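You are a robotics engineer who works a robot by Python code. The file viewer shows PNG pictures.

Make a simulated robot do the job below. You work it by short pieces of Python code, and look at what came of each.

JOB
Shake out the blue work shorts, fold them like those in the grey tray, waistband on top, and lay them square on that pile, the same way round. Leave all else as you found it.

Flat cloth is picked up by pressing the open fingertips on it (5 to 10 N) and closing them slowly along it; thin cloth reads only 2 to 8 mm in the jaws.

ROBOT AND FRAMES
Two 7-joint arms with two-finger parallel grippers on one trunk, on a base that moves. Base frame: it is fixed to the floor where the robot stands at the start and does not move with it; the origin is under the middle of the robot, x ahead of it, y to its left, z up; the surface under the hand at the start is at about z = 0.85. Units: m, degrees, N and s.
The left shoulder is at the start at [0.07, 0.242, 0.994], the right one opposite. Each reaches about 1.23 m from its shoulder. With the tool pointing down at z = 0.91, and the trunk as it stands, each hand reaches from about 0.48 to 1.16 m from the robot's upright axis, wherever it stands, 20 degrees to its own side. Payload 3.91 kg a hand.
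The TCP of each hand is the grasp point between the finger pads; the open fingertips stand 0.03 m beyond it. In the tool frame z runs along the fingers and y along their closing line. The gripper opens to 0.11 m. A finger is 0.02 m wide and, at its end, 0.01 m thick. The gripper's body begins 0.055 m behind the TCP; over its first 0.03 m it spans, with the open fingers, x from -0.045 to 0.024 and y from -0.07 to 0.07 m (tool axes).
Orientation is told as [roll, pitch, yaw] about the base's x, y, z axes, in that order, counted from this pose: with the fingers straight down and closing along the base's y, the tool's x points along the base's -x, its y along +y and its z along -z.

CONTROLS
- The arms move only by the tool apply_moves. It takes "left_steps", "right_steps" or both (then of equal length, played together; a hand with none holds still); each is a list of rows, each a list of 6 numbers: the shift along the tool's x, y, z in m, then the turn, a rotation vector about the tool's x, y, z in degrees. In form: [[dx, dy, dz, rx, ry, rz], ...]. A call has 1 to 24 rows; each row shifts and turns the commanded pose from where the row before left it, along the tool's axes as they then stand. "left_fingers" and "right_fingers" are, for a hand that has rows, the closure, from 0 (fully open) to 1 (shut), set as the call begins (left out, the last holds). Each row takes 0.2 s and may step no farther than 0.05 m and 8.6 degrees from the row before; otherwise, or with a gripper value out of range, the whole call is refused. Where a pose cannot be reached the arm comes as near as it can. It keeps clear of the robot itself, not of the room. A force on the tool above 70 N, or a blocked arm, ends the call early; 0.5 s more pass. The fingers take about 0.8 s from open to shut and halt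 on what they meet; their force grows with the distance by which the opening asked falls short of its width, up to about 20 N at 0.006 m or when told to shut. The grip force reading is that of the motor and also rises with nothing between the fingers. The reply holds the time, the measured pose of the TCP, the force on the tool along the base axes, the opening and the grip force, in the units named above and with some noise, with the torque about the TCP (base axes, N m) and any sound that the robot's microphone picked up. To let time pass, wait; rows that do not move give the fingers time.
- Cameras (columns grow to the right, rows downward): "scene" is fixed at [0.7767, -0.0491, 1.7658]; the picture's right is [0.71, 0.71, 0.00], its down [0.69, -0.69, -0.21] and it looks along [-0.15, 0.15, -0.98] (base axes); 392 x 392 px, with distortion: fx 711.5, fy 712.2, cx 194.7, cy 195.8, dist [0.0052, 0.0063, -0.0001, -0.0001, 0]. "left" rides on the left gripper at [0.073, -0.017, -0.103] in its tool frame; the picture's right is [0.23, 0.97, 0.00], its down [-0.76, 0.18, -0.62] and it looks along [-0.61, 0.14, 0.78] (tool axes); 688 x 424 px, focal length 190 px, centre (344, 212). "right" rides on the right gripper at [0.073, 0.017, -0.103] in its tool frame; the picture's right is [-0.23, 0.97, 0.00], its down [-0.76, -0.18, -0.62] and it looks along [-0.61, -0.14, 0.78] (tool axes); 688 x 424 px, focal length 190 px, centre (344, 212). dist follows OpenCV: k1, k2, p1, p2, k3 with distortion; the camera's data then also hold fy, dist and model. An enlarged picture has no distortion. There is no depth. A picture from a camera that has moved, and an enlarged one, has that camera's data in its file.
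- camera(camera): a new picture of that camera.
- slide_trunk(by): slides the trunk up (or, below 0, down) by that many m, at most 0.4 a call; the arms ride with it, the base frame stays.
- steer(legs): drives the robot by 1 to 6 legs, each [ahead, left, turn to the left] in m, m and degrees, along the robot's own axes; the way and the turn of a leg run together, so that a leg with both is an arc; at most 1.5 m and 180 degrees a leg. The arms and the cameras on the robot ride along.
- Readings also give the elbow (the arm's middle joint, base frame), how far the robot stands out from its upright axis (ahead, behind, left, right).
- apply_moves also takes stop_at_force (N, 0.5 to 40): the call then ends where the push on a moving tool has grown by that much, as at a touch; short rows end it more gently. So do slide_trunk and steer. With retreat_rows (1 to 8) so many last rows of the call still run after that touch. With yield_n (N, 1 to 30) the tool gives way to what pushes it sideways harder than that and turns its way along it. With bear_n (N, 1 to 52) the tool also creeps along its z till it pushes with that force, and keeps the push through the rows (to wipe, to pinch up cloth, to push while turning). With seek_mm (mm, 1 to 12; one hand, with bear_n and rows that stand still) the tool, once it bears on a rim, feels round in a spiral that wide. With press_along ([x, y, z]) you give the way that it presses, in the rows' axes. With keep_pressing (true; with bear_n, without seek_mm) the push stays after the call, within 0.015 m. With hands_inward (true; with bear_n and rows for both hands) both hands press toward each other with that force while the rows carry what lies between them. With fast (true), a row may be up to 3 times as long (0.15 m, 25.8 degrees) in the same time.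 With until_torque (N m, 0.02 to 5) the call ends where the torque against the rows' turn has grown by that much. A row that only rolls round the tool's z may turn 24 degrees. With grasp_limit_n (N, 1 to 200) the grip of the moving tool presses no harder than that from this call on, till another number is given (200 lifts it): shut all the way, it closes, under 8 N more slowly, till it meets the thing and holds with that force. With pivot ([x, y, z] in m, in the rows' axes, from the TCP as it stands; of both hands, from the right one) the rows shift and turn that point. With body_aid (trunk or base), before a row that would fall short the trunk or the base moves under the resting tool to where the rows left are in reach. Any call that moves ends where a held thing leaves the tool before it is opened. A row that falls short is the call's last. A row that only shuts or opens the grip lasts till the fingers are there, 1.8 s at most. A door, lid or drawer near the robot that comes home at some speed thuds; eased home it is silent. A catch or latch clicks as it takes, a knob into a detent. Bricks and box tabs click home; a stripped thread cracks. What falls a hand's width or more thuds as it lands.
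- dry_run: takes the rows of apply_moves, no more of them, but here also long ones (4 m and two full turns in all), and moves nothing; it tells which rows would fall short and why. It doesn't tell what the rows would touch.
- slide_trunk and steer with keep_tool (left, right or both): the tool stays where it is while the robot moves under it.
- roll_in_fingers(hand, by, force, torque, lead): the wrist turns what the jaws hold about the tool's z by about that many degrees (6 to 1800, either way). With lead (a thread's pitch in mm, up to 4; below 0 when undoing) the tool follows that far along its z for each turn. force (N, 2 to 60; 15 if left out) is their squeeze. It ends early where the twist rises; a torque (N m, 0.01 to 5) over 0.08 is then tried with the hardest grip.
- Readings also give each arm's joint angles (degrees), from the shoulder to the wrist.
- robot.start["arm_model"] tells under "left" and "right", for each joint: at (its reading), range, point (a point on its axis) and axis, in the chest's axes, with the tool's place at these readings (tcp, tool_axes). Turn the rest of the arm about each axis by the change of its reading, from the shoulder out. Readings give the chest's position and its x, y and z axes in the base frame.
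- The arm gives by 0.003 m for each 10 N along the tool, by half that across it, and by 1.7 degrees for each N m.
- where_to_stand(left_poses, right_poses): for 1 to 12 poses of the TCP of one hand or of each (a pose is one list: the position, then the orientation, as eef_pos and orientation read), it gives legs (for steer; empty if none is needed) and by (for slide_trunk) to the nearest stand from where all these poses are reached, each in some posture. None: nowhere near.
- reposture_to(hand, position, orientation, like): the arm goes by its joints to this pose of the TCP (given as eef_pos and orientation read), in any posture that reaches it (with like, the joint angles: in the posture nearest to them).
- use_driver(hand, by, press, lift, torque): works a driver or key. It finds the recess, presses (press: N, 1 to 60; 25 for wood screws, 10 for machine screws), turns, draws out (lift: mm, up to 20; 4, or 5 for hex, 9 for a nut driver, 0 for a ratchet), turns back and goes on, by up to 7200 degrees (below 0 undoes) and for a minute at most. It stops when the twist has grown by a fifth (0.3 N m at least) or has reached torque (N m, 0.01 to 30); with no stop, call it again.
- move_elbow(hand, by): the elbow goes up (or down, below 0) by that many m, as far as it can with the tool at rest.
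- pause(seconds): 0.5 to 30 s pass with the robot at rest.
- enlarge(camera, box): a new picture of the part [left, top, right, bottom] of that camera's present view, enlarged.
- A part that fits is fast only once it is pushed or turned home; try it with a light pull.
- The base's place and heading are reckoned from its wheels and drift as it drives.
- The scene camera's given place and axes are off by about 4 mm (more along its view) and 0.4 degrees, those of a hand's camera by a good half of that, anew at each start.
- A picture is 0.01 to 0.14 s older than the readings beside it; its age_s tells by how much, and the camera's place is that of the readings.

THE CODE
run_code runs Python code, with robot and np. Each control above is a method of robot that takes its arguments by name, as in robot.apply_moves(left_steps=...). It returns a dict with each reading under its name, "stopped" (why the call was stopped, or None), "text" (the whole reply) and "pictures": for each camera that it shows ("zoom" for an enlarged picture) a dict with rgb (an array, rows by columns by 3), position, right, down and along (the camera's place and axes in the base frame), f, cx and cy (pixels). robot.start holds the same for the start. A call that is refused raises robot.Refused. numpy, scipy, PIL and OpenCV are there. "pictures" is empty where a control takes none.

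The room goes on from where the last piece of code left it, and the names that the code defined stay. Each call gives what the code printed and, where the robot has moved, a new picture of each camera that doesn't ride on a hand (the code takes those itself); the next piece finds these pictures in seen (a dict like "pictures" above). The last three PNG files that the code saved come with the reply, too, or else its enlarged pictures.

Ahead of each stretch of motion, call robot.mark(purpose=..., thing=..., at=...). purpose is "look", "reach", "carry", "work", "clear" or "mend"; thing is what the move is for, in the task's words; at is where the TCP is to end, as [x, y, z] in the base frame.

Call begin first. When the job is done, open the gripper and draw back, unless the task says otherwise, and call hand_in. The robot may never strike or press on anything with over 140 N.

Request:
begin()

```text
The code runs in /workdir/runs/start0.
t: 0.0
left_eef_pos: [0.7508, 0.4355, 1.0125]
left_orientation: [0.0, 0.0, 0.0]
left_wrist_force: [0.0, 0.0, 0.0]
left_torque: [0.0, 0.0, 0.0]
left_gripper_width: 0.11
left_grip_force: 0.0
left_joint angles: [121.1, 61.5, -107.4, 99.5, 105.6, -97.3, 36.8]
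left_elbow: [0.323, 0.701, 1.134]
right_eef_pos: [0.7668, -0.2001, 1.0589]
right_orientation: [-0.1, 0.1, 0.0]
right_wrist_force: [0.0, 0.0, 0.0]
right_torque: [0.0, 0.0, 0.0]
right_gripper_width: 0.11
right_grip_force: 0.0
right_joint angles: [117.3, 43.3, -98.7, 98.6, -69.3, 96.9, -124.9]
right_elbow: [0.445, -0.587, 1.181]
trunk travel left (down, up): [-0.439, 0.501]
robot x, y, heading: [-0.0001, -0.0013, 0.1]
stands out: [0.83, 0.27, 0.79, 0.67]
chest position: [0.0092, 0.0013, 0.993]
chest axes: [[1.0, -0.0001, -0.0092], [0.0001, 1.0, -0.0014], [0.0092, 0.0014, 1.0]]
at 0 s; pictures: scene
```

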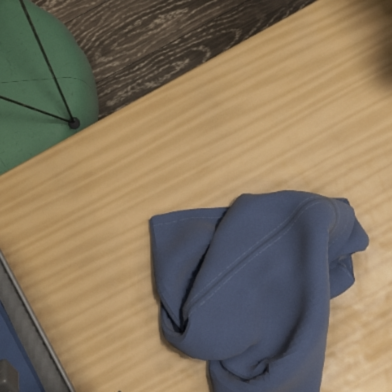

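```python
from PIL import Image
import json
print(robot.start.keys())
print({k:(v if k not in('pictures','text') else None) for k,v in robot.start.items()})
P={}
for c in ['scene','left','right']:
    r=robot.camera(camera=c)
    p=r['pictures'][c]; P[c]=p
    print(c,{k:v for k,v in p.items() if k!='rgb'})
    im=Image.fromarray(p['rgb'])
    im.resize((im.width*2,im.height*2),Image.LANCZOS).save(f'{c}.png')
```

```text
dict_keys(['stopped', 'text', 't', 'left_eef_pos', 'left_orientation', 'left_wrist_force', 'left_torque', 'left_gripper_width', 'left_grip_force', 'left_joint angles', 'left_elbow', 'right_eef_pos', 'right_orientation', 'right_wrist_force', 'right_torque', 'right_gripper_width', 'right_grip_force', 'right_joint angles', 'right_elbow', 'trunk travel left (down, up)', 'robot x, y, heading', 'stands out', 'chest position', 'chest axes', 'pictures', 'arm_model'])
{'stopped': None, 'text': None, 't': 0.0, 'left_eef_pos': [0.7508, 0.4355, 1.0125], 'left_orientation': [0.0, 0.0, 0.0], 'left_wrist_force': [0.0, 0.0, 0.0], 'left_torque': [0.0, 0.0, 0.0], 'left_gripper_width': 0.11, 'left_grip_force': 0.0, 'left_joint angles': [121.1, 61.5, -107.4, 99.5, 105.6, -97.3, 36.8], 'left_elbow': [0.323, 0.701, 1.134], 'right_eef_pos': [0.7668, -0.2001, 1.0589], 'right_orientation': [-0.1, 0.1, 0.0], 'right_wrist_force': [0.0, 0.0, 0.0], 'right_torque': [0.0, 0.0, 0.0], 'right_gripper_width': 0.11, 'right_grip_force': 0.0, 'right_joint angles': [117.3, 43.3, -98.7, 98.6, -69.3, 96.9, -124.9], 'right_elbow': [0.445, -0.587, 1.181], 'trunk travel left (down, up)': [-0.439, 0.501], 'robot x, y, heading': [-0.0001, -0.0013, 0.1], 'stands out': [0.83, 0.27, 0.79, 0.67], 'chest position': [0.0092, 0.0013, 0.993], 'chest axes': [[1.0, -0.0001, -0.0092], [0.0001, 1.0, -0.0014],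 [0.0092, 0.0014, 1.0]], 'pictures': None, 'arm_model': {'left': {'at': [121.09, 61.51, -107.38, 99.47, 105.57, -97.33, 36.76], 'range': [[-66.0, 170.0], [-23.0, 147.0], [-147.0, 147.0], [2.0, 144.0], [-164.0, 164.0], [-115.0, 115.0], [-172.0, 172.0]], 'point': [[0.0608, 0.1545, 0.0015], [0.0608, 0.2412, 0.0016], [0.1267, 0.3837, 0.0424], [0.3128, 0.6994, 0.1444], [0.4595, 0.6339, 0.1772], [0.7285, 0.4324, 0.225], [0.7295, 0.4325, 0.17]], 'axis': [[0.0, -1.0, -0.0014], [-0.5242, -0.0012, 0.8516], [-0.4062, -0.8786, -0.2512], [0.2767, 0.1438, -0.9501], [-0.7922, 0.5938, -0.1409], [-0.5982, -0.8012, -0.0129], [-0.0184, -0.0024, 0.9998]], 'slides': [False, False, False, False, False, False, False], 'tcp': [0.732, 0.4328, 0.035], 'tool_axes': [[-0.9998, -0.0001, -0.0184], [-0.0002, 1.0, 0.0024], [0.0184, 0.0024, -0.9998]]}, 'right': {'at': [117.28, 43.28, -98.68, 98.58, -69.31, 96.93, -124.93], 'range': [[-66.0, 170.0], [-23.0, 147.0], [-147.0, 147.0], [2.0, 144.0], [-164.0, 164.0], [-115.0, 115.0], [-172.0, 172.0]], 'point': [[0.0608, -0.1572, 0.0011], [0.0608, -0.2438, 0.001], [0.1653, -0.3551, 0.0559], [0.4339, -0.5881, 0.191], [0.5517, -0.4793, 0.2254], [0.744, -0.2031, 0.2699], [0.7449, -0.203, 0.2149]], 'axis': [[0.0, -1.0, -0.0014], [0.4666, 0.0012, -0.8845], [0.6439, -0.686, 0.3388], [-0.3697, 0.1086, 0.9228], [0.5663, 0.8137, 0.1311], [-0.8197, 0.5726, -0.013], [0.0168, 0.0013, -0.9999]], 'slides': [False, False, False, False, False, False, False], 'tcp': [0.7471, -0.2029, 0.0799], 'tool_axes': [[-0.9999, 0.0001, -0.0168], [0.0, 1.0, 0.0013], [0.0168, 0.0013, -0.9999]]}}}
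scene {'position': array([ 0.7767, -0.0491,  1.7658]), 'right': array([0.7066, 0.7076, 0.    ]), 'down': array([ 0.6925, -0.6915, -0.2055]), 'along': array([-0.1454,  0.1452, -0.9787]), 'f': 711.5, 'cx': 194.7, 'cy': 195.8, 'fy': 712.2, 'dist': array([ 0.0052,  0.0063, -0.0001, -0.0001,  0.    ]), 'model': 'radial', 'age_s': 0.071}
left {'position': array([0.6779, 0.4178, 1.1152]), 'right': array([-0.2272,  0.9738, -0.0011]), 'down': array([0.7615, 0.1782, 0.6232]), 'along': array([ 0.6071,  0.1407, -0.7821]), 'f': 190.3, 'cx': 344.0, 'cy': 212.0, 'age_s': 0.066}
right {'position': array([ 0.6934, -0.1836,  1.1619]), 'right': array([ 0.2271,  0.9738, -0.0024]), 'down': array([ 0.7624, -0.1763,  0.6226]), 'along': array([ 0.6059, -0.1432, -0.7826]), 'f': 190.3, 'cx': 344.0, 'cy': 212.0, 'age_s': 0.098}
at 0 s; pictures: scene.png, left.png, right.png
```

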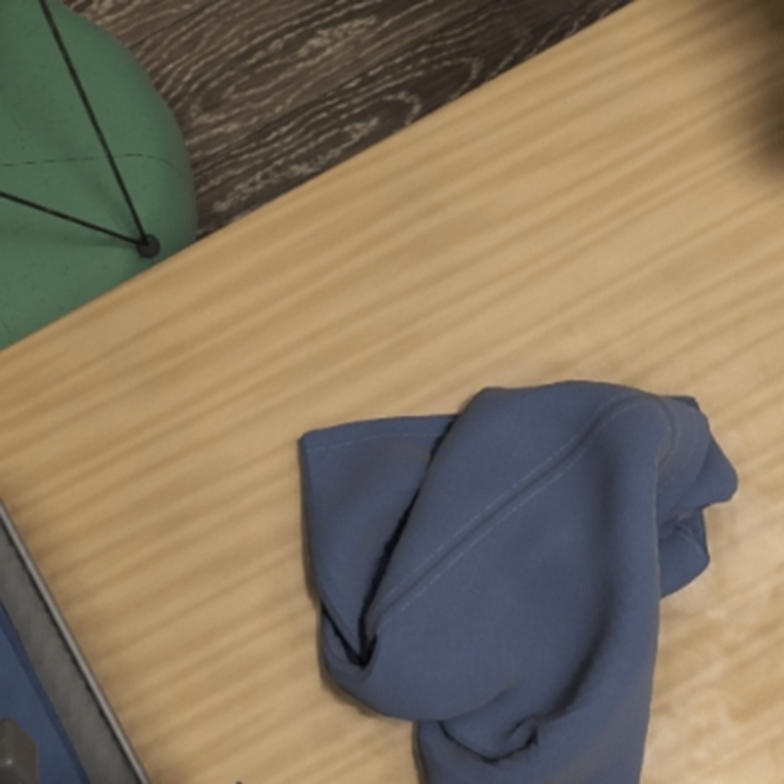

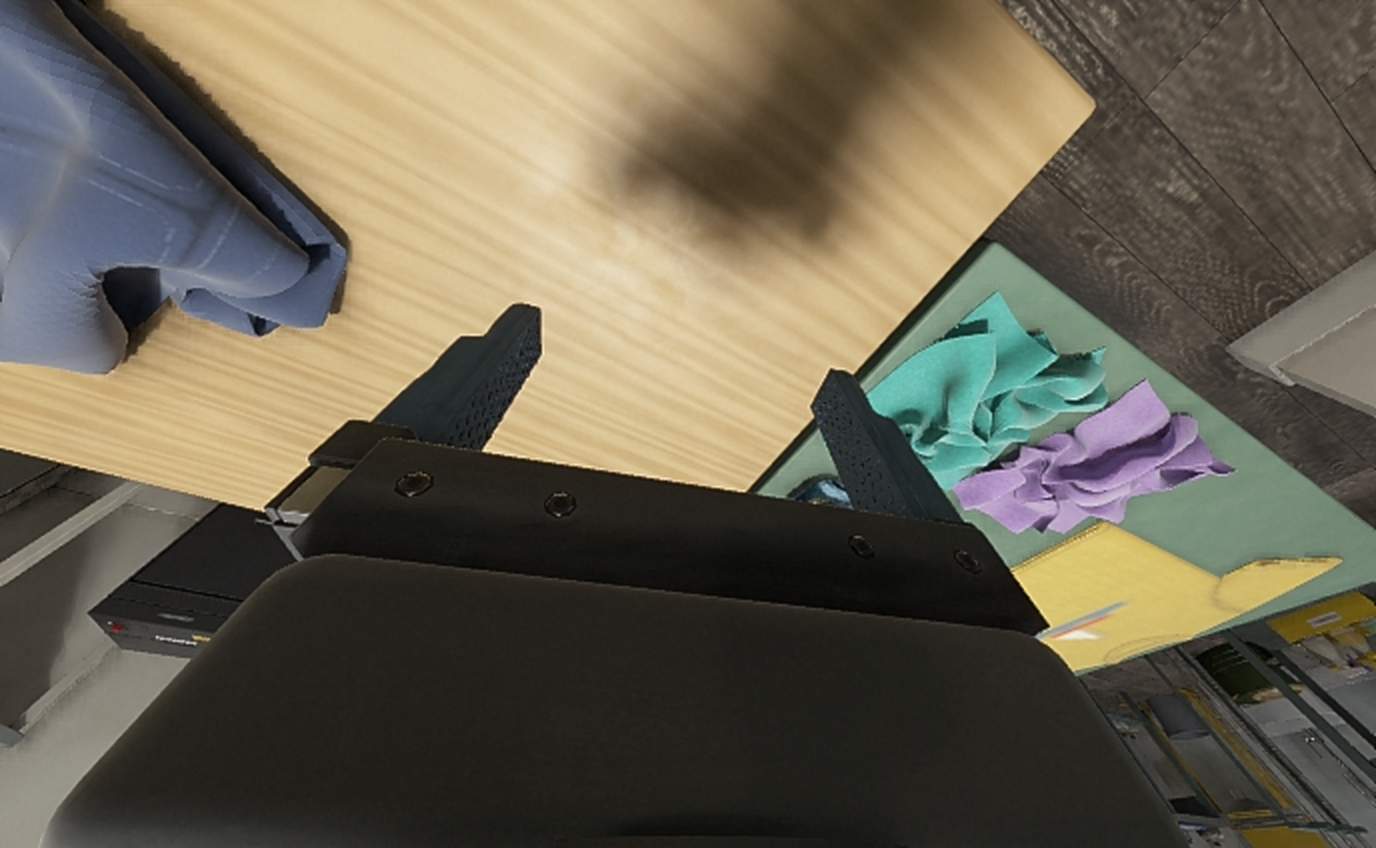

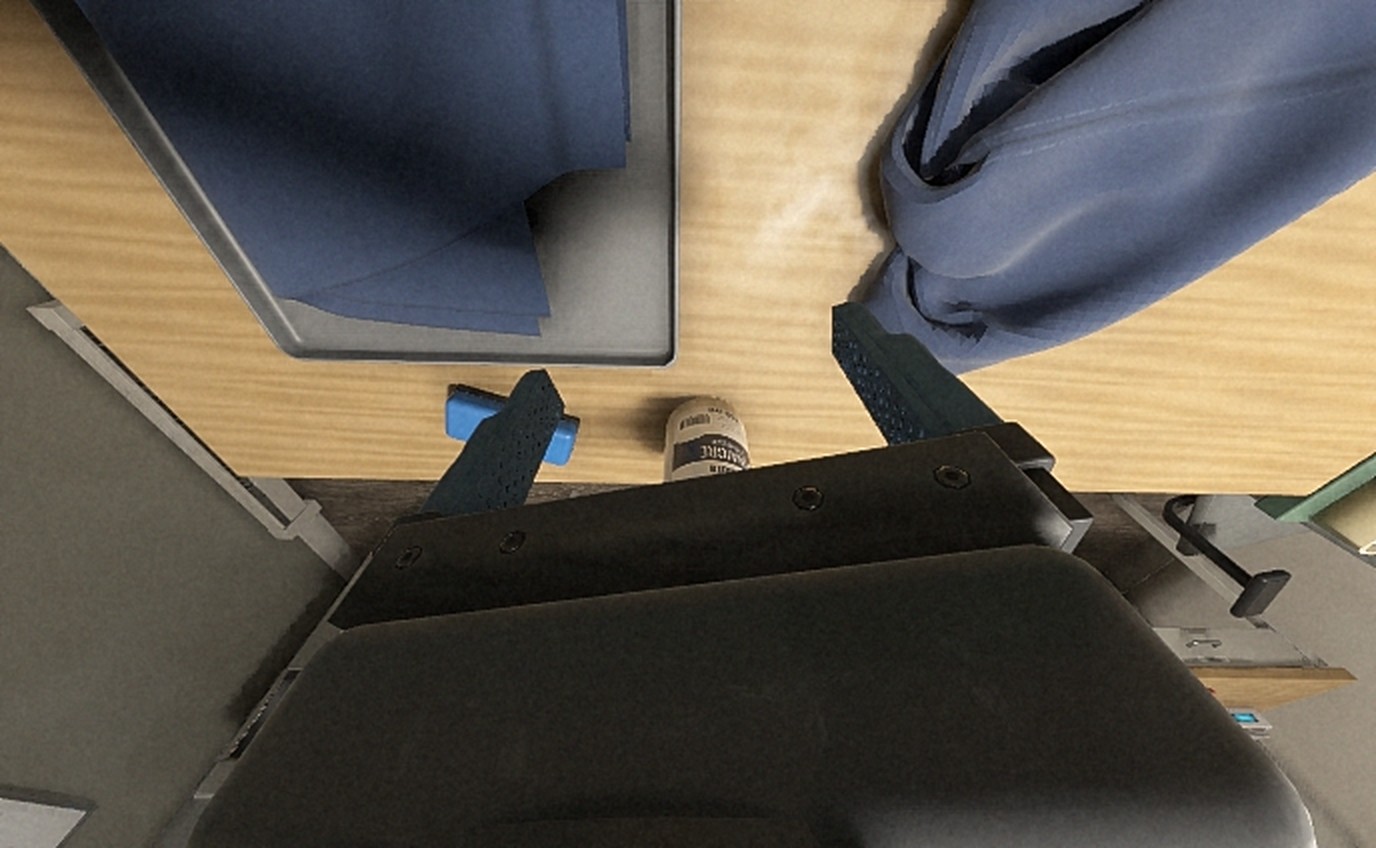

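```python
import cv2
from PIL import ImageDraw
from scipy.spatial.transform import Rotation as Rot
def proj(p,X):
    X=np.asarray(X,float); d=X-p['position']
    z=d@p['along']; x=d@p['right']/z; y=d@p['down']/z
    if 'dist' in p and p.get('dist') is not None:
        k=p['dist']; r2=x*x+y*y; s=1+k[0]*r2+k[1]*r2*r2
        x=x*s;y=y*s
    return np.stack([p['cx']+p['f']*x,p['cy']+p.get('fy',p['f'])*y],-1),z
def ray(p,u,v):
    d=p['along']+p['right']*(u-p['cx'])/p['f']+p['down']*(v-p['cy'])/p.get('fy',p['f'])
    return d/np.linalg.norm(d)
def hit(p,u,v,z=0.85):
    d=ray(p,u,v); return p['position']+d*(z-p['position'][2])/d[2]
def ortho(p,z=0.85,xr=(0.2,1.3),yr=(-0.8,0.8),s=800,grid=True):
    # top-down: x up, y left
    H=int((xr[1]-xr[0])*s);W=int((yr[1]-yr[0])*s)
    xs=xr[1]-(np.arange(H)+.5)/s; ys=yr[1]-(np.arange(W)+.5)/s
    X=np.stack(np.broadcast_arrays(xs[:,None],ys[None,:],z),-1)
    uv,zz=proj(p,X); uv[zz<=0.01]=-1000
    im=cv2.remap(p['rgb'],uv[...,0].astype('f4'),uv[...,1].astype('f4'),cv2.INTER_CUBIC)
    im=Image.fromarray(im)
    if grid: addgrid(im,xr,yr,s)
    return im
def addgrid(im,xr,yr,s,st=0.1):
    d=ImageDraw.Draw(im,'RGBA');W,H=im.size
    for x in np.arange(np.ceil(xr[0]/st)*st,xr[1],st):
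        v=(xr[1]-x)*s; d.line([(0,v),(W,v)],fill=(255,255,255,70)); d.text((2,v),f'{x:.2f}',fill=(255,0,0))
    for y in np.arange(np.ceil(yr[0]/st)*st,yr[1],st):
        u=(yr[1]-y)*s; d.line([(u,0),(u,H)],fill=(255,255,255,70)); d.text((u,2),f'{y:.2f}',fill=(255,0,0))
for c in P: ortho(P[c]).save(f'o_{c}.png')
```

```text
at 0 s; pictures: o_scene.png, o_left.png, o_right.png
```

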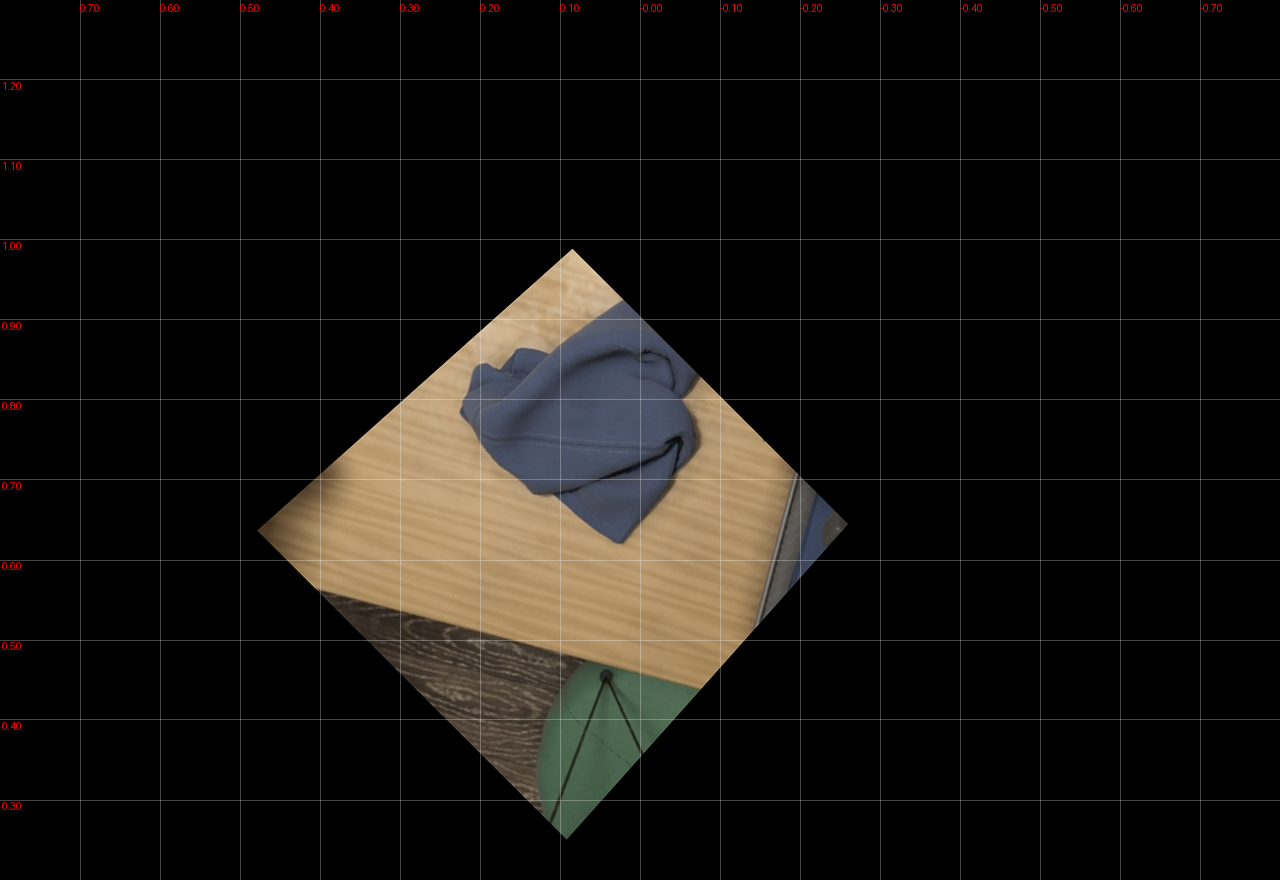

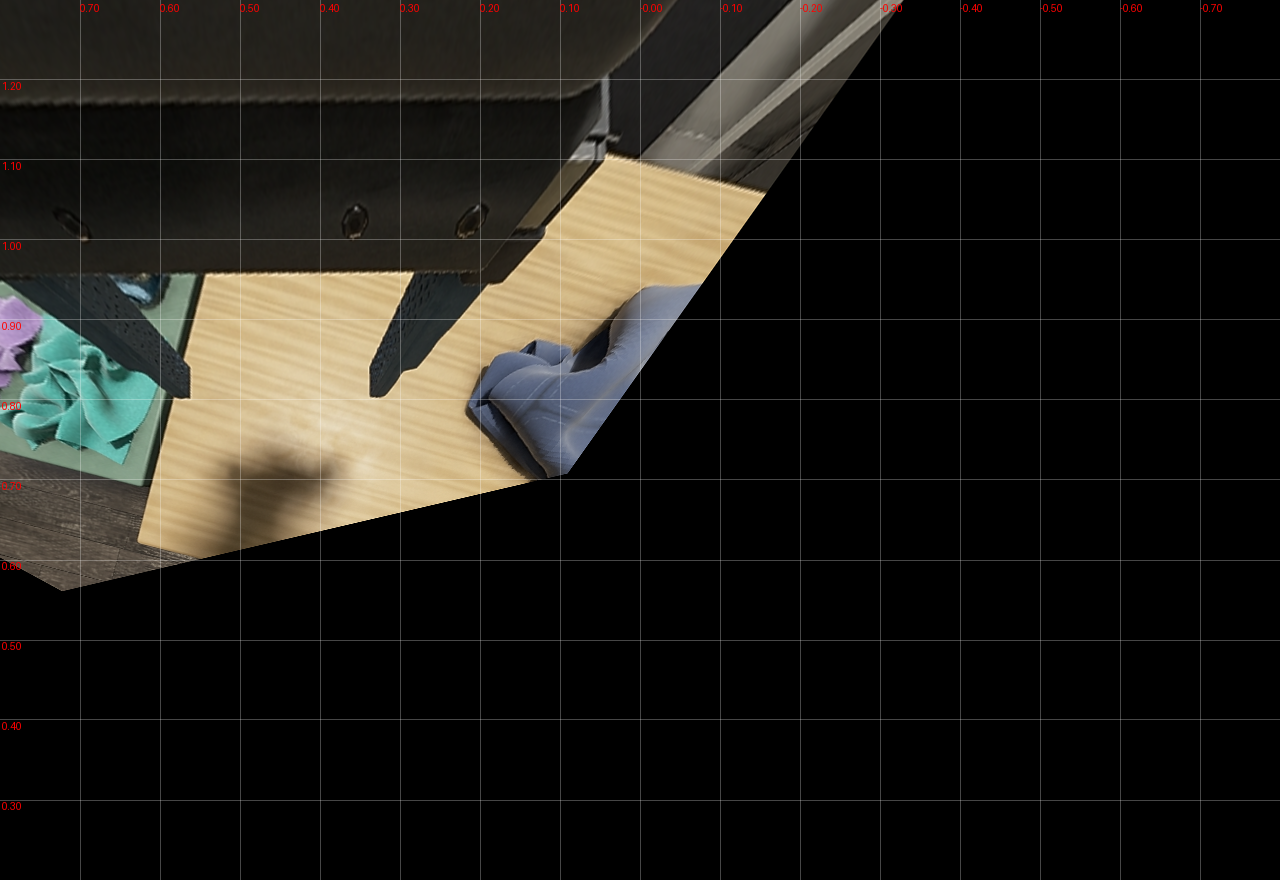

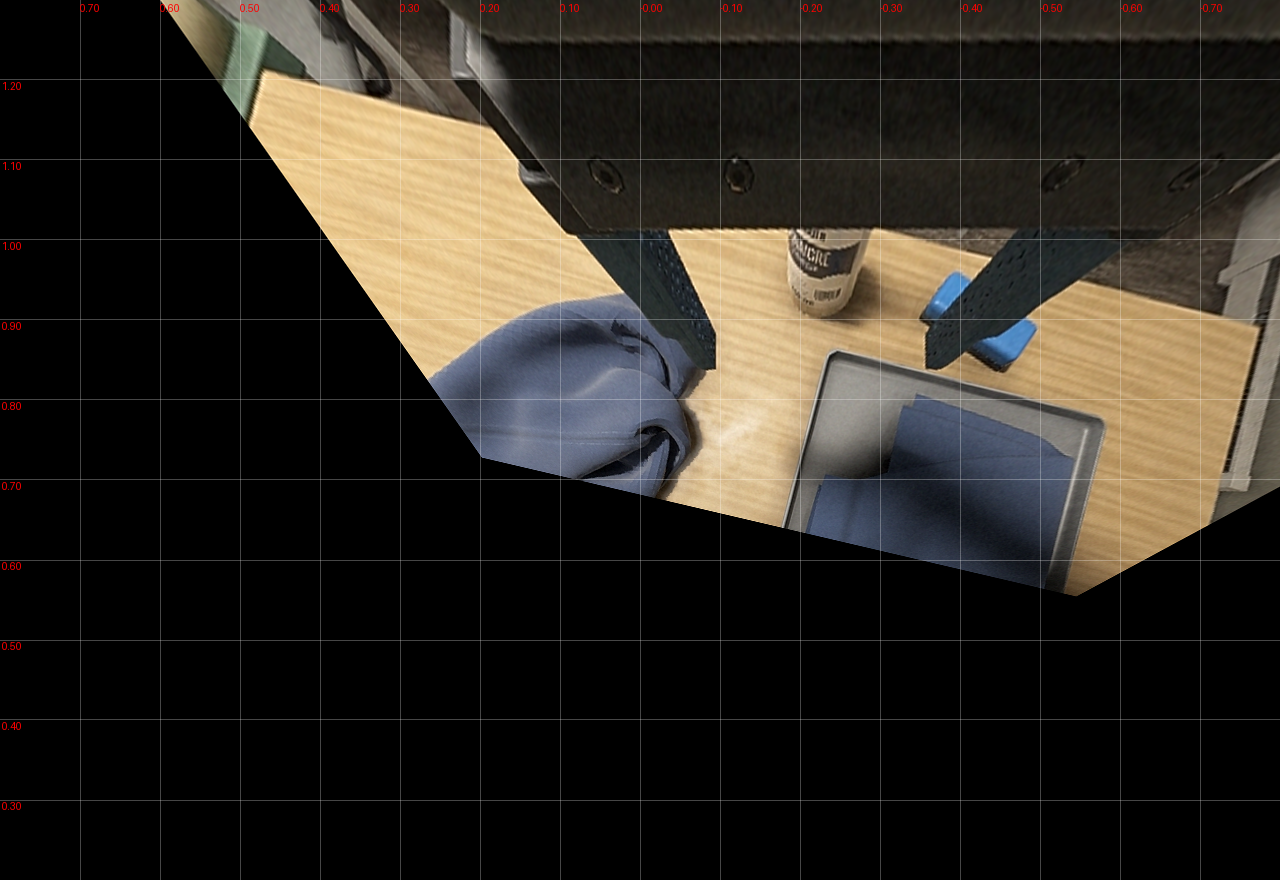

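```python
def zoom(c,box,name,rot=False,sc=2):
    r=robot.enlarge(camera=c,box=box); p=r['pictures']['zoom']
    im=Image.fromarray(p['rgb'])
    if rot: im=im.rotate(180)
    if sc!=1: im=im.resize((int(im.width*sc),int(im.height*sc)),Image.LANCZOS)
    im.save(name); print(name,p['rgb'].shape,p['f'],p['cx'],p['cy'])
    return p
z1=zoom('scene',[140,160,392,392],'z1.png',sc=2.5)
z2=zoom('right',[0,0,360,222],'z2.png',rot=True)
z3=zoom('left',[0,0,200,200],'z3.png',rot=True)
```

```text
z1.png (392, 392, 3) 1107.2 85.0 83.4
z2.png (424, 688, 3) 363.4 657.0 404.9
z3.png (424, 688, 3) 403.4 729.3 449.4
at 0 s; pictures: z1.png, z2.png, z3.png
```

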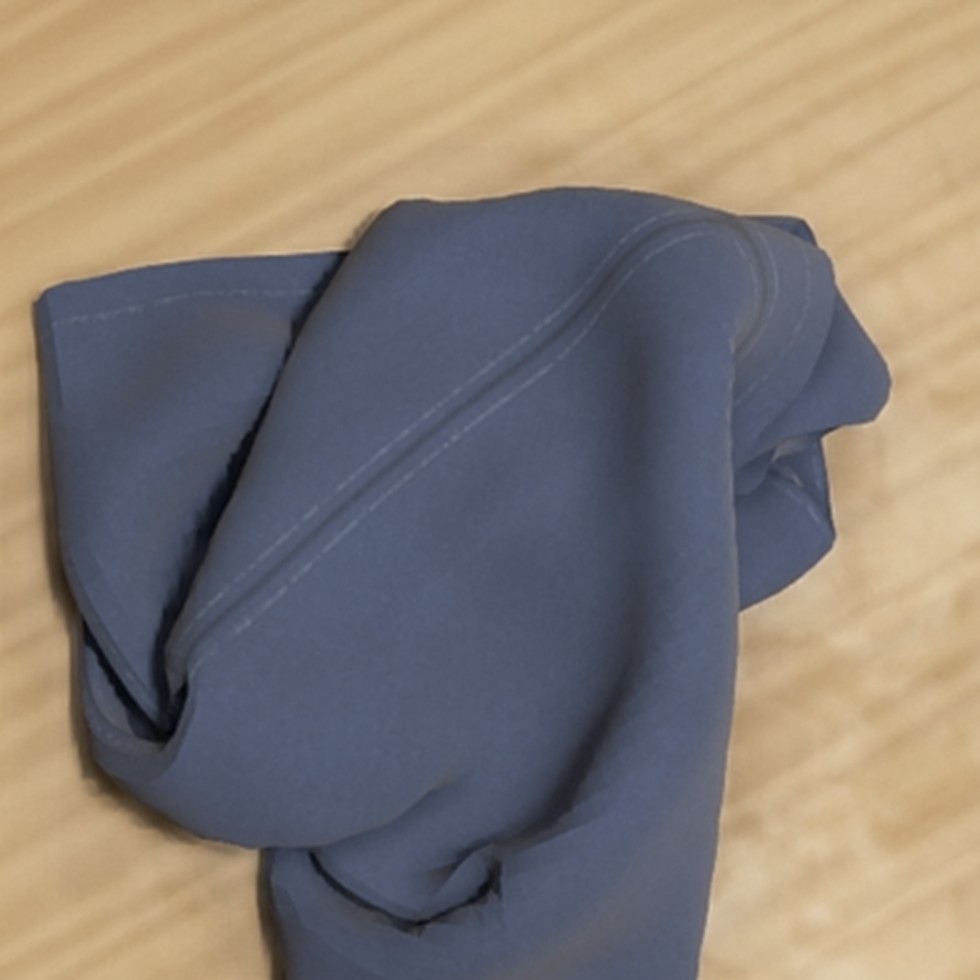

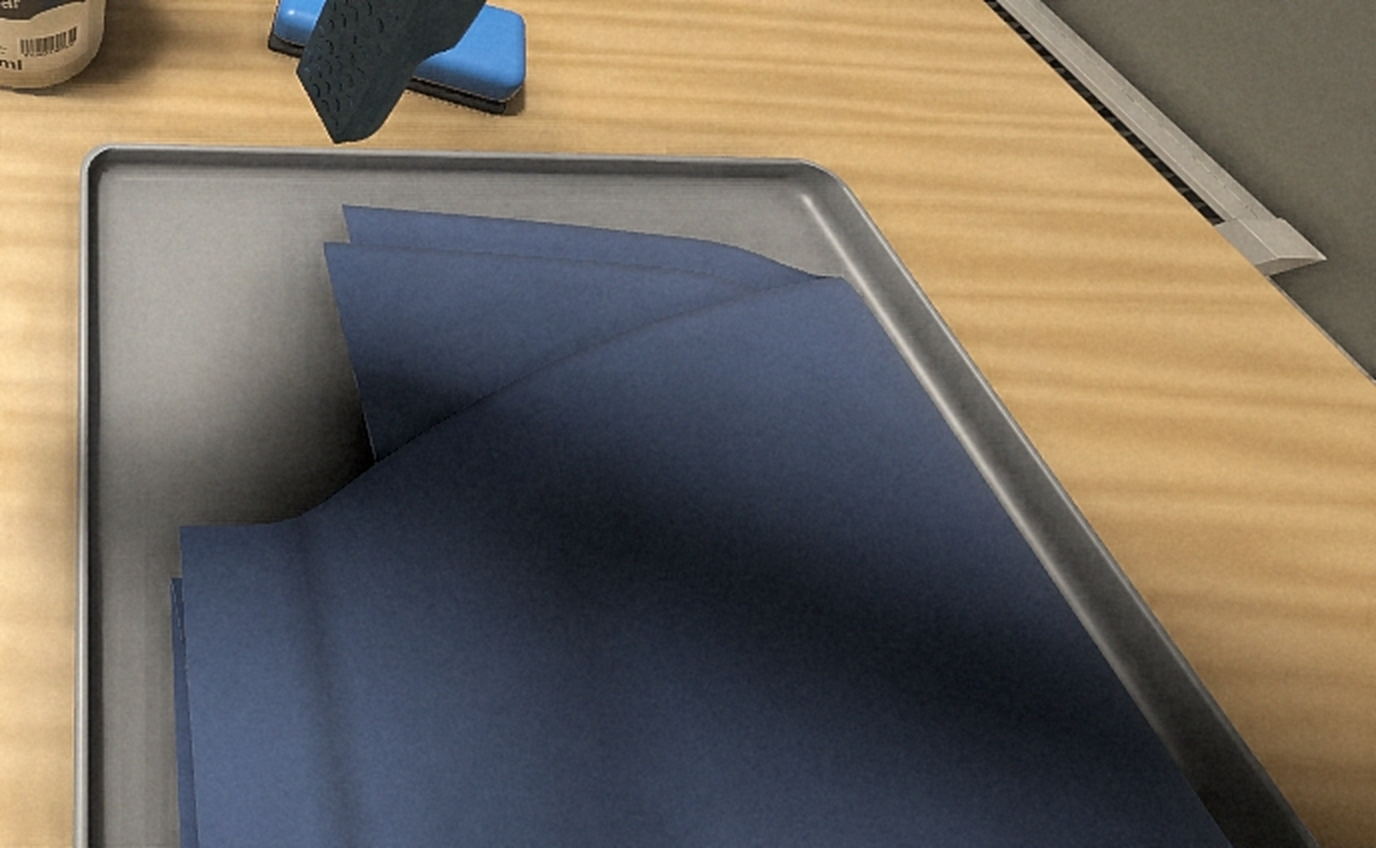

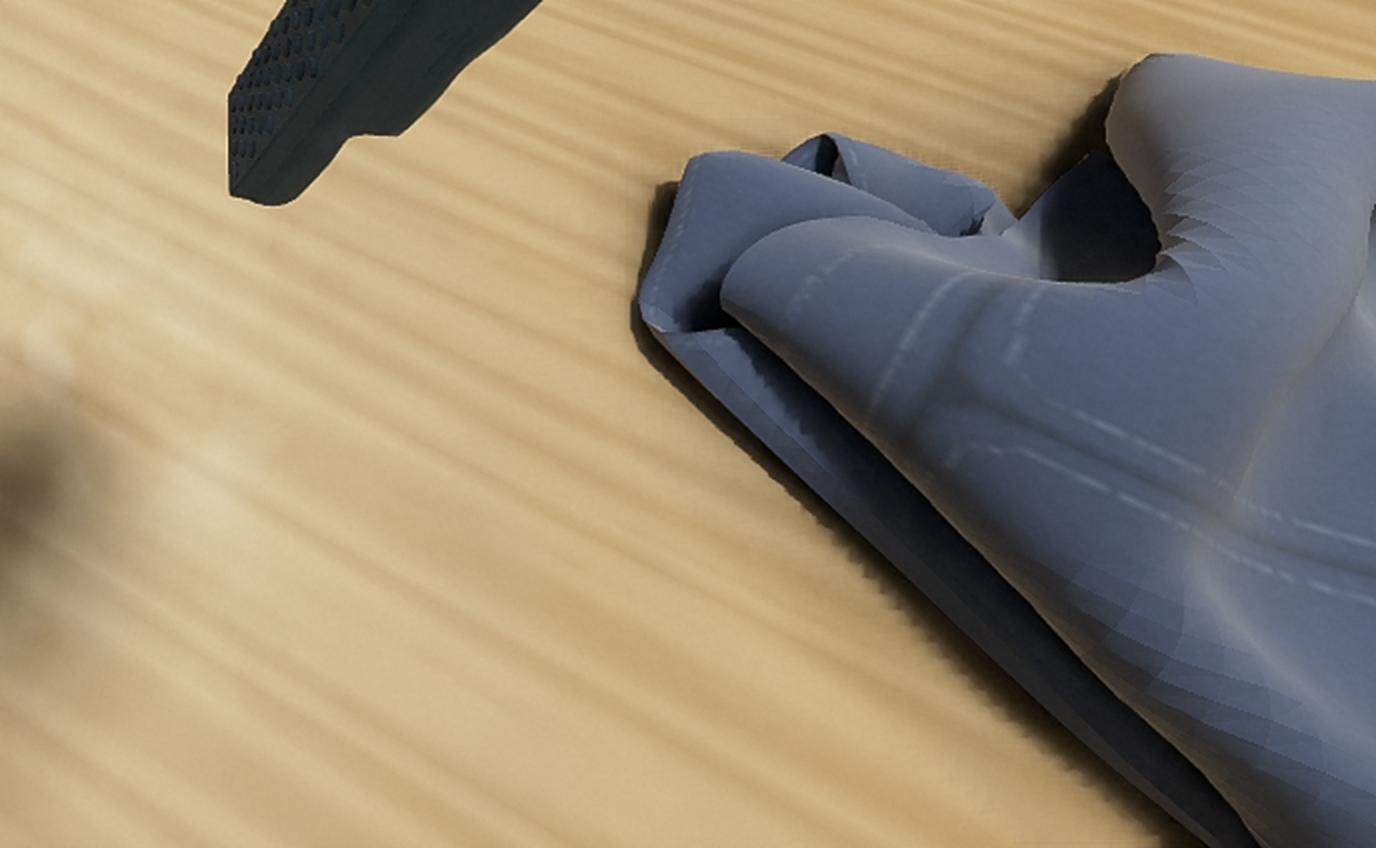

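```python
z4=zoom('scene',[280,180,380,310],'z4.png',sc=2.5)
z5=zoom('right',[420,0,688,200],'z5.png',rot=True)
z6=zoom('left',[50,90,190,190],'z6.png',rot=True)
```

```text
z4.png (392, 392, 3) 2147.9 -206.6 47.5
z5.png (424, 688, 3) 403.4 -41.3 449.4
z6.png (424, 688, 3) 806.8 1293.8 517.3
at 0 s; pictures: z4.png, z5.png, z6.png
```

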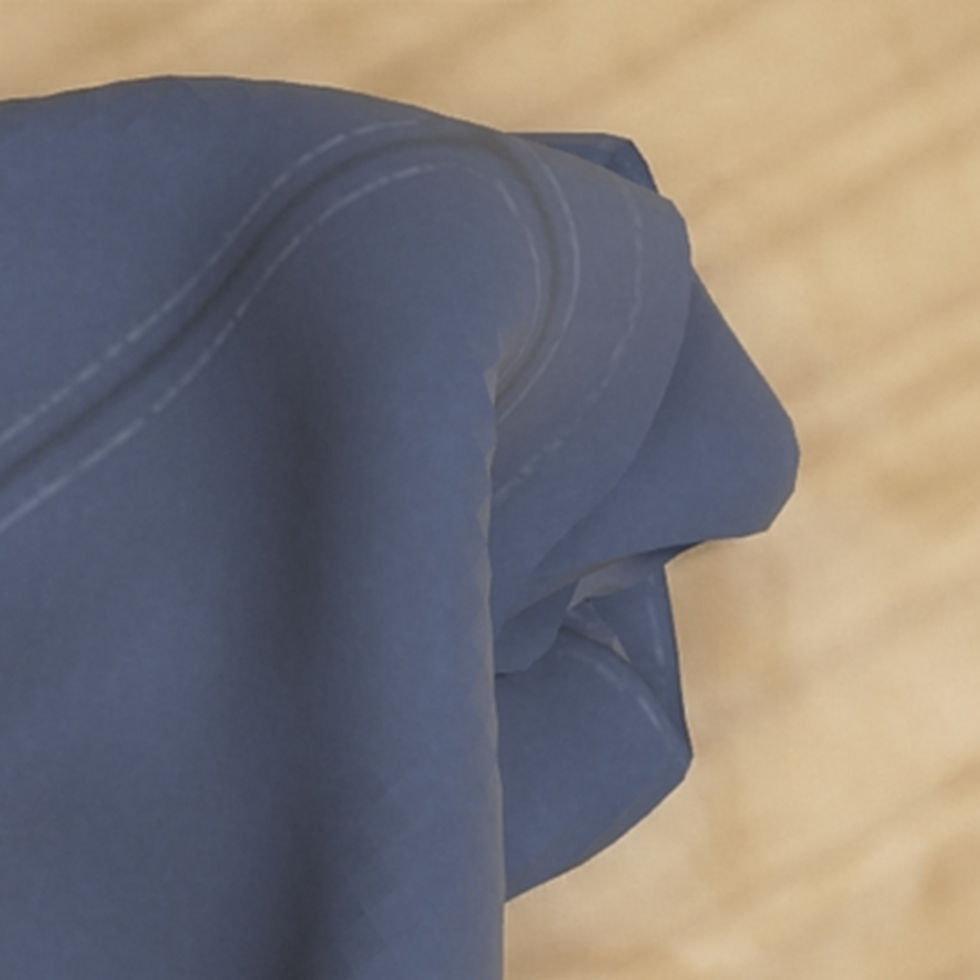

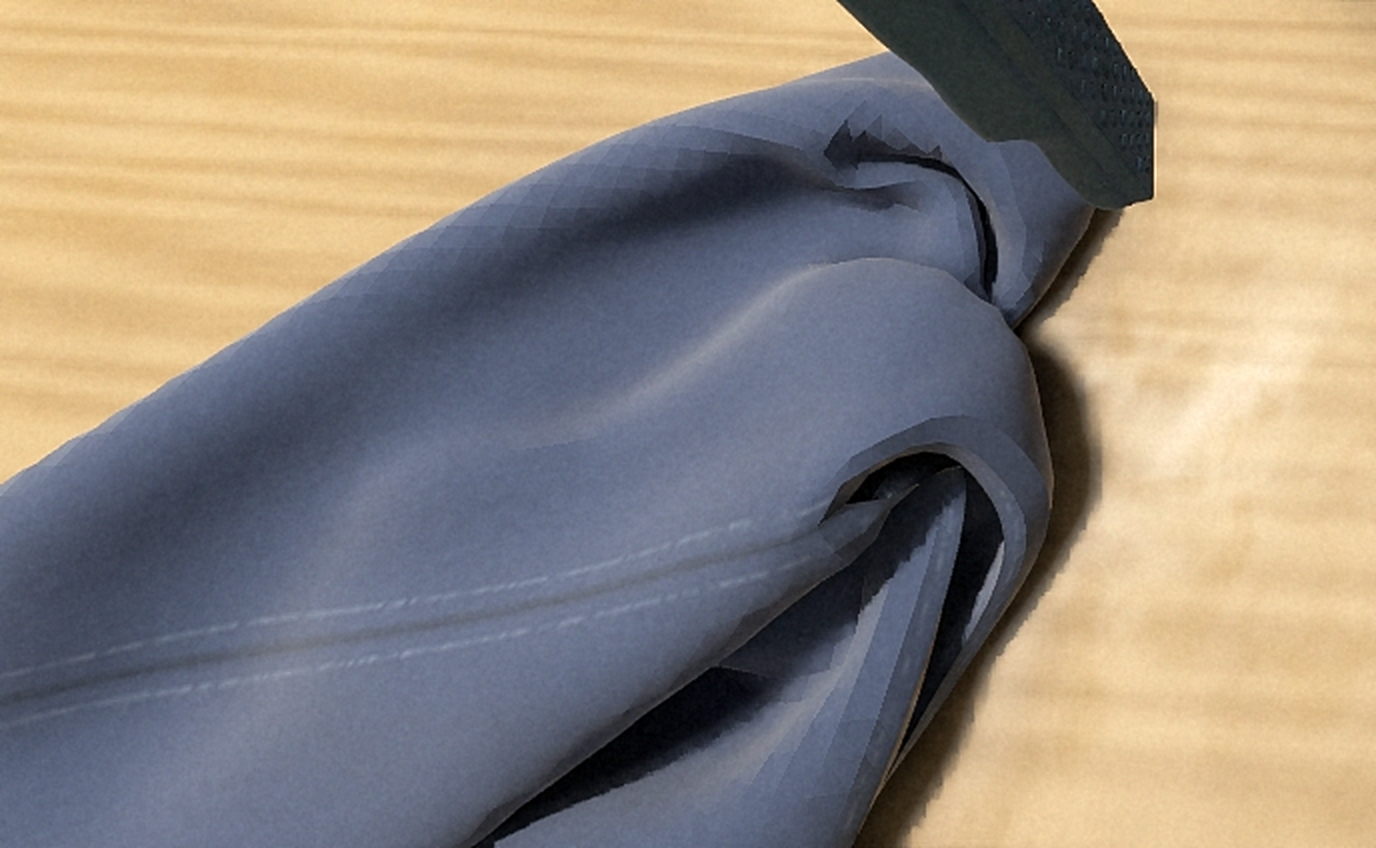

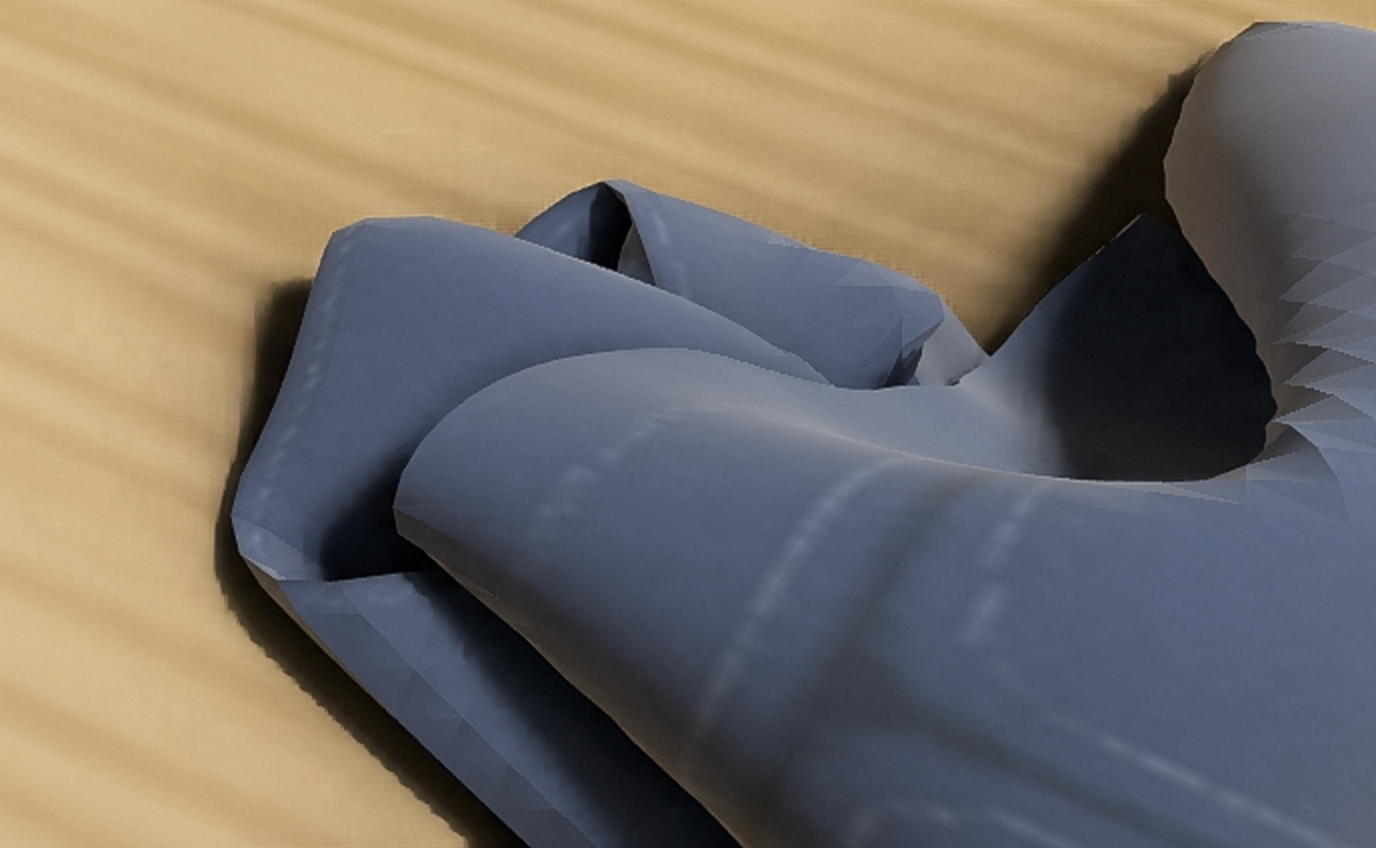

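```python
def zp(p,u,v,sc=2,rot=False):
    H,W=p['rgb'].shape[:2]
    u=(u+.5)/sc-.5; v=(v+.5)/sc-.5
    if rot: u=W-1-u; v=H-1-v
    return (p,u,v)
def tri(*obs):
    A=np.zeros((3,3));b=np.zeros(3)
    for p,u,v in obs:
        d=ray(p,u,v);M=np.eye(3)-np.outer(d,d);A+=M;b+=M@p['position']
    X=np.linalg.solve(A,b)
    e=[np.linalg.norm(np.cross(X-p['position'],ray(p,u,v))) for p,u,v in obs]
    return X.round(4),np.round(e,4)
print('junction',tri(zp(z4,460,140,2.5),zp(z6,800,750,2,True)))
print('wb edge',tri(zp(z4,678,205,2.5),zp(z6,398,510,2,True)))
print('hem tip',tri(zp(z4,790,490,2.5),zp(z6,345,225,2,True)))
print('hem tip2',tri(zp(z4,690,760,2.5),zp(z6,610,182,2,True)))
print('hem corner',tri(zp(z4,630,140,2.5),zp(z6,240,545,2,True)))
print('wb seam',tri(zp(z4,550,280,2.5),zp(z6,950,490,2,True)))
print('wb stitch',tri(zp(z4,625,330,2.5),zp(z6,670,410,2,True)))
print('crotch',tri(zp(z1,178,665,2.5),zp(z5,825,530,2,True)))
print('crease',tri(zp(z1,490,850,2.5),zp(z5,830,155,2,True)))
print('cornerB',hit(*zp(z6,1140,215,2,True),z=0.86))
print(hit(*zp(z1,40,295,2.5),z=0.86))
# table edges
for c,pts in [('left',[(548,51),(380,240),(135,255),(0,224)]),('right',[(120,238),(600,246),(0,124)]),('scene',[(0,175),(318,0)])]:
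    for q in pts: print(c,q,hit(P[c],*q).round(3))
```

```text
junction (array([0.7639, 0.1917, 0.8958]), array([0., 0.]))
wb edge (array([0.7946, 0.2133, 0.878 ]), array([0.0028, 0.0028]))
hem tip (array([0.8441, 0.195 , 0.8673]), array([0.0003, 0.0003]))
hem tip2 (array([0.8627, 0.1494, 0.8674]), array([0.0001, 0.0001]))
hem corner (array([0.7863, 0.2227, 0.862 ]), array([0.0024, 0.0024]))
wb seam (array([0.7907, 0.18  , 0.9153]), array([0.0006, 0.0006]))
wb stitch (array([0.8052, 0.1877, 0.896 ]), array([0.0005, 0.0005]))
crotch (array([ 0.742 , -0.03  ,  0.9078]), array([0.0005, 0.0005]))
crease (array([ 0.8502, -0.0038,  0.9064]), array([0.0024, 0.0024]))
cornerB [0.8818546  0.05690819 0.86      ]
[0.62205922 0.02399276 0.86      ]
left (548, 51) [0.621 0.627 0.85 ]
left (380, 240) [0.938 0.553 0.85 ]
left (135, 255) [1.104 0.05  0.85 ]
left (0, 224) [ 1.059 -0.158  0.85 ]
right (120, 238) [ 0.892 -0.773  0.85 ]
right (600, 246) [1.178 0.341 0.85 ]
right (0, 124) [ 0.647 -0.717  0.85 ]
scene (0, 175) [ 0.439 -0.076  0.85 ]
scene (318, 0) [0.565 0.406 0.85 ]
at 0 s; pictures: none, as the robot has not moved
```

```python
from scipy.spatial.transform import Slerp
from scipy.interpolate import PchipInterpolator, CubicSpline
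R0=np.diag([-1.,1,-1])
def Rrpy(r,p,y): return Rot.from_euler('xyz',[r,p,y],degrees=True).as_matrix()@R0
def rpy(R): return Rot.from_matrix(R@R0.T).as_euler('xyz',degrees=True)
def Rzy(z,y):
    z=np.array(z,float);z/=np.linalg.norm(z);y=np.array(y,float);y-=z*(y@z);y/=np.linalg.norm(y)
    return np.stack([np.cross(y,z),y,z],1)
def Rzx(z,x):
    z=np.array(z,float);z/=np.linalg.norm(z);x=np.array(x,float);x-=z*(x@z);x/=np.linalg.norm(x)
    return np.stack([x,np.cross(z,x),z],1)
S=dict(robot.start)
def upd(r):
    global S
    for k,v in r.items():
        if k not in('pictures',): S[k]=v
    return r
def pose(h): return np.array(S[h+'_eef_pos'],float),Rrpy(*S[h+'_orientation'])
def show(r=None):
    r=r or S
    print('t',r['t'],'stopped',r.get('stopped'))
    for h in('left','right'):
        print(' ',h,r[h+'_eef_pos'],r[h+'_orientation'],'F',r[h+'_wrist_force'],'w',r[h+'_gripper_width'],'g',r[h+'_grip_force'],'q',r[h+'_joint angles'],'elb',r[h+'_elbow'])
def dense(start,wps,N=400):
    ps=np.array([start[0]]+[np.array(w[0],float) for w in wps]); Rs=[start[1]]
    for w in wps: Rs.append(w[1] if w[1] is not None else Rs[-1])
    Rs=Rot.from_matrix(np.array(Rs))
    seg=np.maximum(np.linalg.norm(np.diff(ps,axis=0),axis=1)/0.05,np.degrees((Rs[:-1].inv()*Rs[1:]).magnitude())/8.6)+1e-3
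    s=np.r_[0,np.cumsum(seg)]; ss=np.linspace(0,s[-1],N)
    pp=PchipInterpolator(s,ps)(ss) if len(ps)>2 else ps[0]+(ps[1]-ps[0])*(ss/s[-1])[:,None]
    RR=Slerp(s,Rs)(np.clip(ss,0,s[-1]))
    d=np.maximum(np.linalg.norm(np.diff(pp,axis=0),axis=1)/0.05,np.degrees((RR[:-1].inv()*RR[1:]).magnitude())/8.6)+1e-9
    return pp,RR,np.r_[0,np.cumsum(d)]
def ease(n,a=0.25):
    t=(np.arange(n)+.5)/n; v=np.minimum(1,np.minimum(t,1-t)/a) if a>0 else np.ones(n)
    return np.cumsum(v)/v.sum()
def sample(D,n,a=0.25):
    pp,RR,c=D; e=ease(n,a)*c[-1]
    P_=np.stack([np.interp(e,c,pp[:,i]) for i in range(3)],1)
    return list(zip(P_,Slerp(c,RR)(np.clip(e,0,c[-1])).as_matrix()))
def torows(start,poses):
    p,R=start;rows=[]
    for q,Q in poses:
        rows.append([float(x) for x in np.r_[R.T@(np.array(q)-p),Rot.from_matrix(R.T@Q).as_rotvec(degrees=True)]]);p,R=np.array(q),Q
    return rows
def plan(left=None,right=None,speed=0.8,a=0.25,n=None):
    D={h:dense(pose(h),w) for h,w in(('left',left),('right',right)) if w}
    L=max(d[2][-1] for d in D.values())
    if n is None: n=max(2,int(np.ceil(L/(1-a)/speed)))
    return {h+'_steps':torows(pose(h),sample(d,n,a)) for h,d in D.items()}
def dry(rows):
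    n=len(next(iter(rows.values())))
    if n>24:
        out={}
        for k,v in rows.items():
            h=k[:-6];p,R=pose(h);ps=[]
            for r in v:
                p=p+R@np.array(r[:3]);R=R@Rot.from_rotvec(r[3:],degrees=True).as_matrix();ps.append((p,R))
            idx=np.round(np.linspace(0,n-1,24)).astype(int)
            out[k]=torows(pose(h),[ps[i] for i in idx])
        rows=out
    r=robot.dry_run(**rows); print('n',n,r['text']); return r
def run(rows,quiet=False,**kw):
    n=len(next(iter(rows.values())))
    k=int(np.ceil(n/24)); b=np.linspace(0,n,k+1).round().astype(int)
    for i in range(k):
        r=upd(robot.apply_moves(**{kk:v[b[i]:b[i+1]] for kk,v in rows.items()},**kw))
        if r['stopped']: break
    if not quiet: show(r)
    return r
def cam(c,name=None,rot=False,sc=2):
    r=robot.camera(camera=c);p=r['pictures'][c];P[c]=p
    if name:
        im=Image.fromarray(p['rgb'])
        if rot: im=im.rotate(180)
        im.resize((int(im.width*sc),int(im.height*sc)),Image.LANCZOS).save(name)
    return p
P0=dict(P)
th=np.radians(-14.4)
U=np.array([np.cos(th),np.sin(th),0]);V=np.array([-np.sin(th),np.cos(th),0]);Z=np.array([0,0,1.])
def T(u,v,z): return U*u+V*v+Z*z
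def uv(p): p=np.array(p);return np.array([p@U,p@V,p[2]]).round(4)
for q in [(0.621,0.627),(0.938,0.553),(1.104,0.05),(1.059,-0.158),(0.892,-0.773),(1.178,0.341),(0.647,-0.717),(0.439,-0.076),(0.565,0.406)]: print(uv([*q,0.85]))
rows=plan(left=[([0.79,0.187,0.99],Rrpy(0,0,42))],right=[([0.54,-0.36,1.2],Rrpy(0,0,-1))])
dry(rows)
```

```text
[0.4456 0.7617 0.85  ]
[0.771  0.7689 0.85  ]
[1.0569 0.323  0.85  ]
[1.065  0.1103 0.85  ]
[ 1.0562 -0.5269  0.85  ]
[1.0562 0.6232 0.85  ]
[ 0.805  -0.5336  0.85  ]
[0.4441 0.0356 0.85  ]
[0.4463 0.5338 0.85  ]
n 11 every row is in reach
at 0 s; pictures: scene
```

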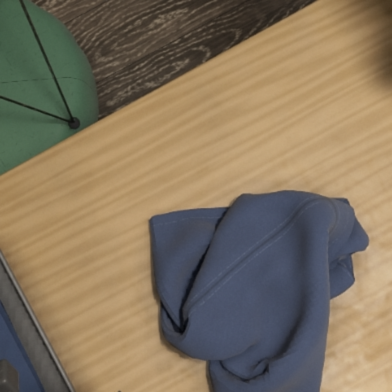

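```python
robot.mark(purpose='reach',thing='waistband of the blue work shorts',at=[0.79,0.187,0.99])
run(rows)
pr=cam('right','r.png',True);pl=cam('left','l.png',True)
def orthoT(p,z=0.85,ur=(0.4,1.1),vr=(-0.55,0.8),s=1000,grid=True,st=0.1):
    H=int((ur[1]-ur[0])*s);W=int((vr[1]-vr[0])*s)
    us=ur[1]-(np.arange(H)+.5)/s; vs=vr[1]-(np.arange(W)+.5)/s
    X=us[:,None,None]*U+vs[None,:,None]*V+z*Z
    q,zz=proj(p,X); q[zz<=0.01]=-1000
    im=Image.fromarray(cv2.remap(p['rgb'],q[...,0].astype('f4'),q[...,1].astype('f4'),cv2.INTER_CUBIC))
    if grid: addgrid(im,ur,vr,s,st)
    return im
pile1=pr
orthoT(pr,0.865,(0.4,1.0),(-0.5,0.1),1600).save('o.png')
```

```text
t 3.5 stopped None
  left [0.7888, 0.1866, 0.9914] [0.0, -0.2, 42.1] F [0.0, 0.0, 0.0] w 0.11 g 0.0 q [118.5, 40.9, -108.2, 98.4, 110.6, -87.9, 95.9] elb [0.455, 0.57, 1.19]
  right [0.5387, -0.3616, 1.2006] [0.0, -0.1, -1.0] F [-0.2, -0.4, -0.5] w 0.11 g 0.0 q [132.7, 65.4, -91.7, 115.4, -56.4, 114.3, -121.8] elb [0.261, -0.719, 1.169]
at 3 s; pictures: scene, r.png, l.png, o.png
```

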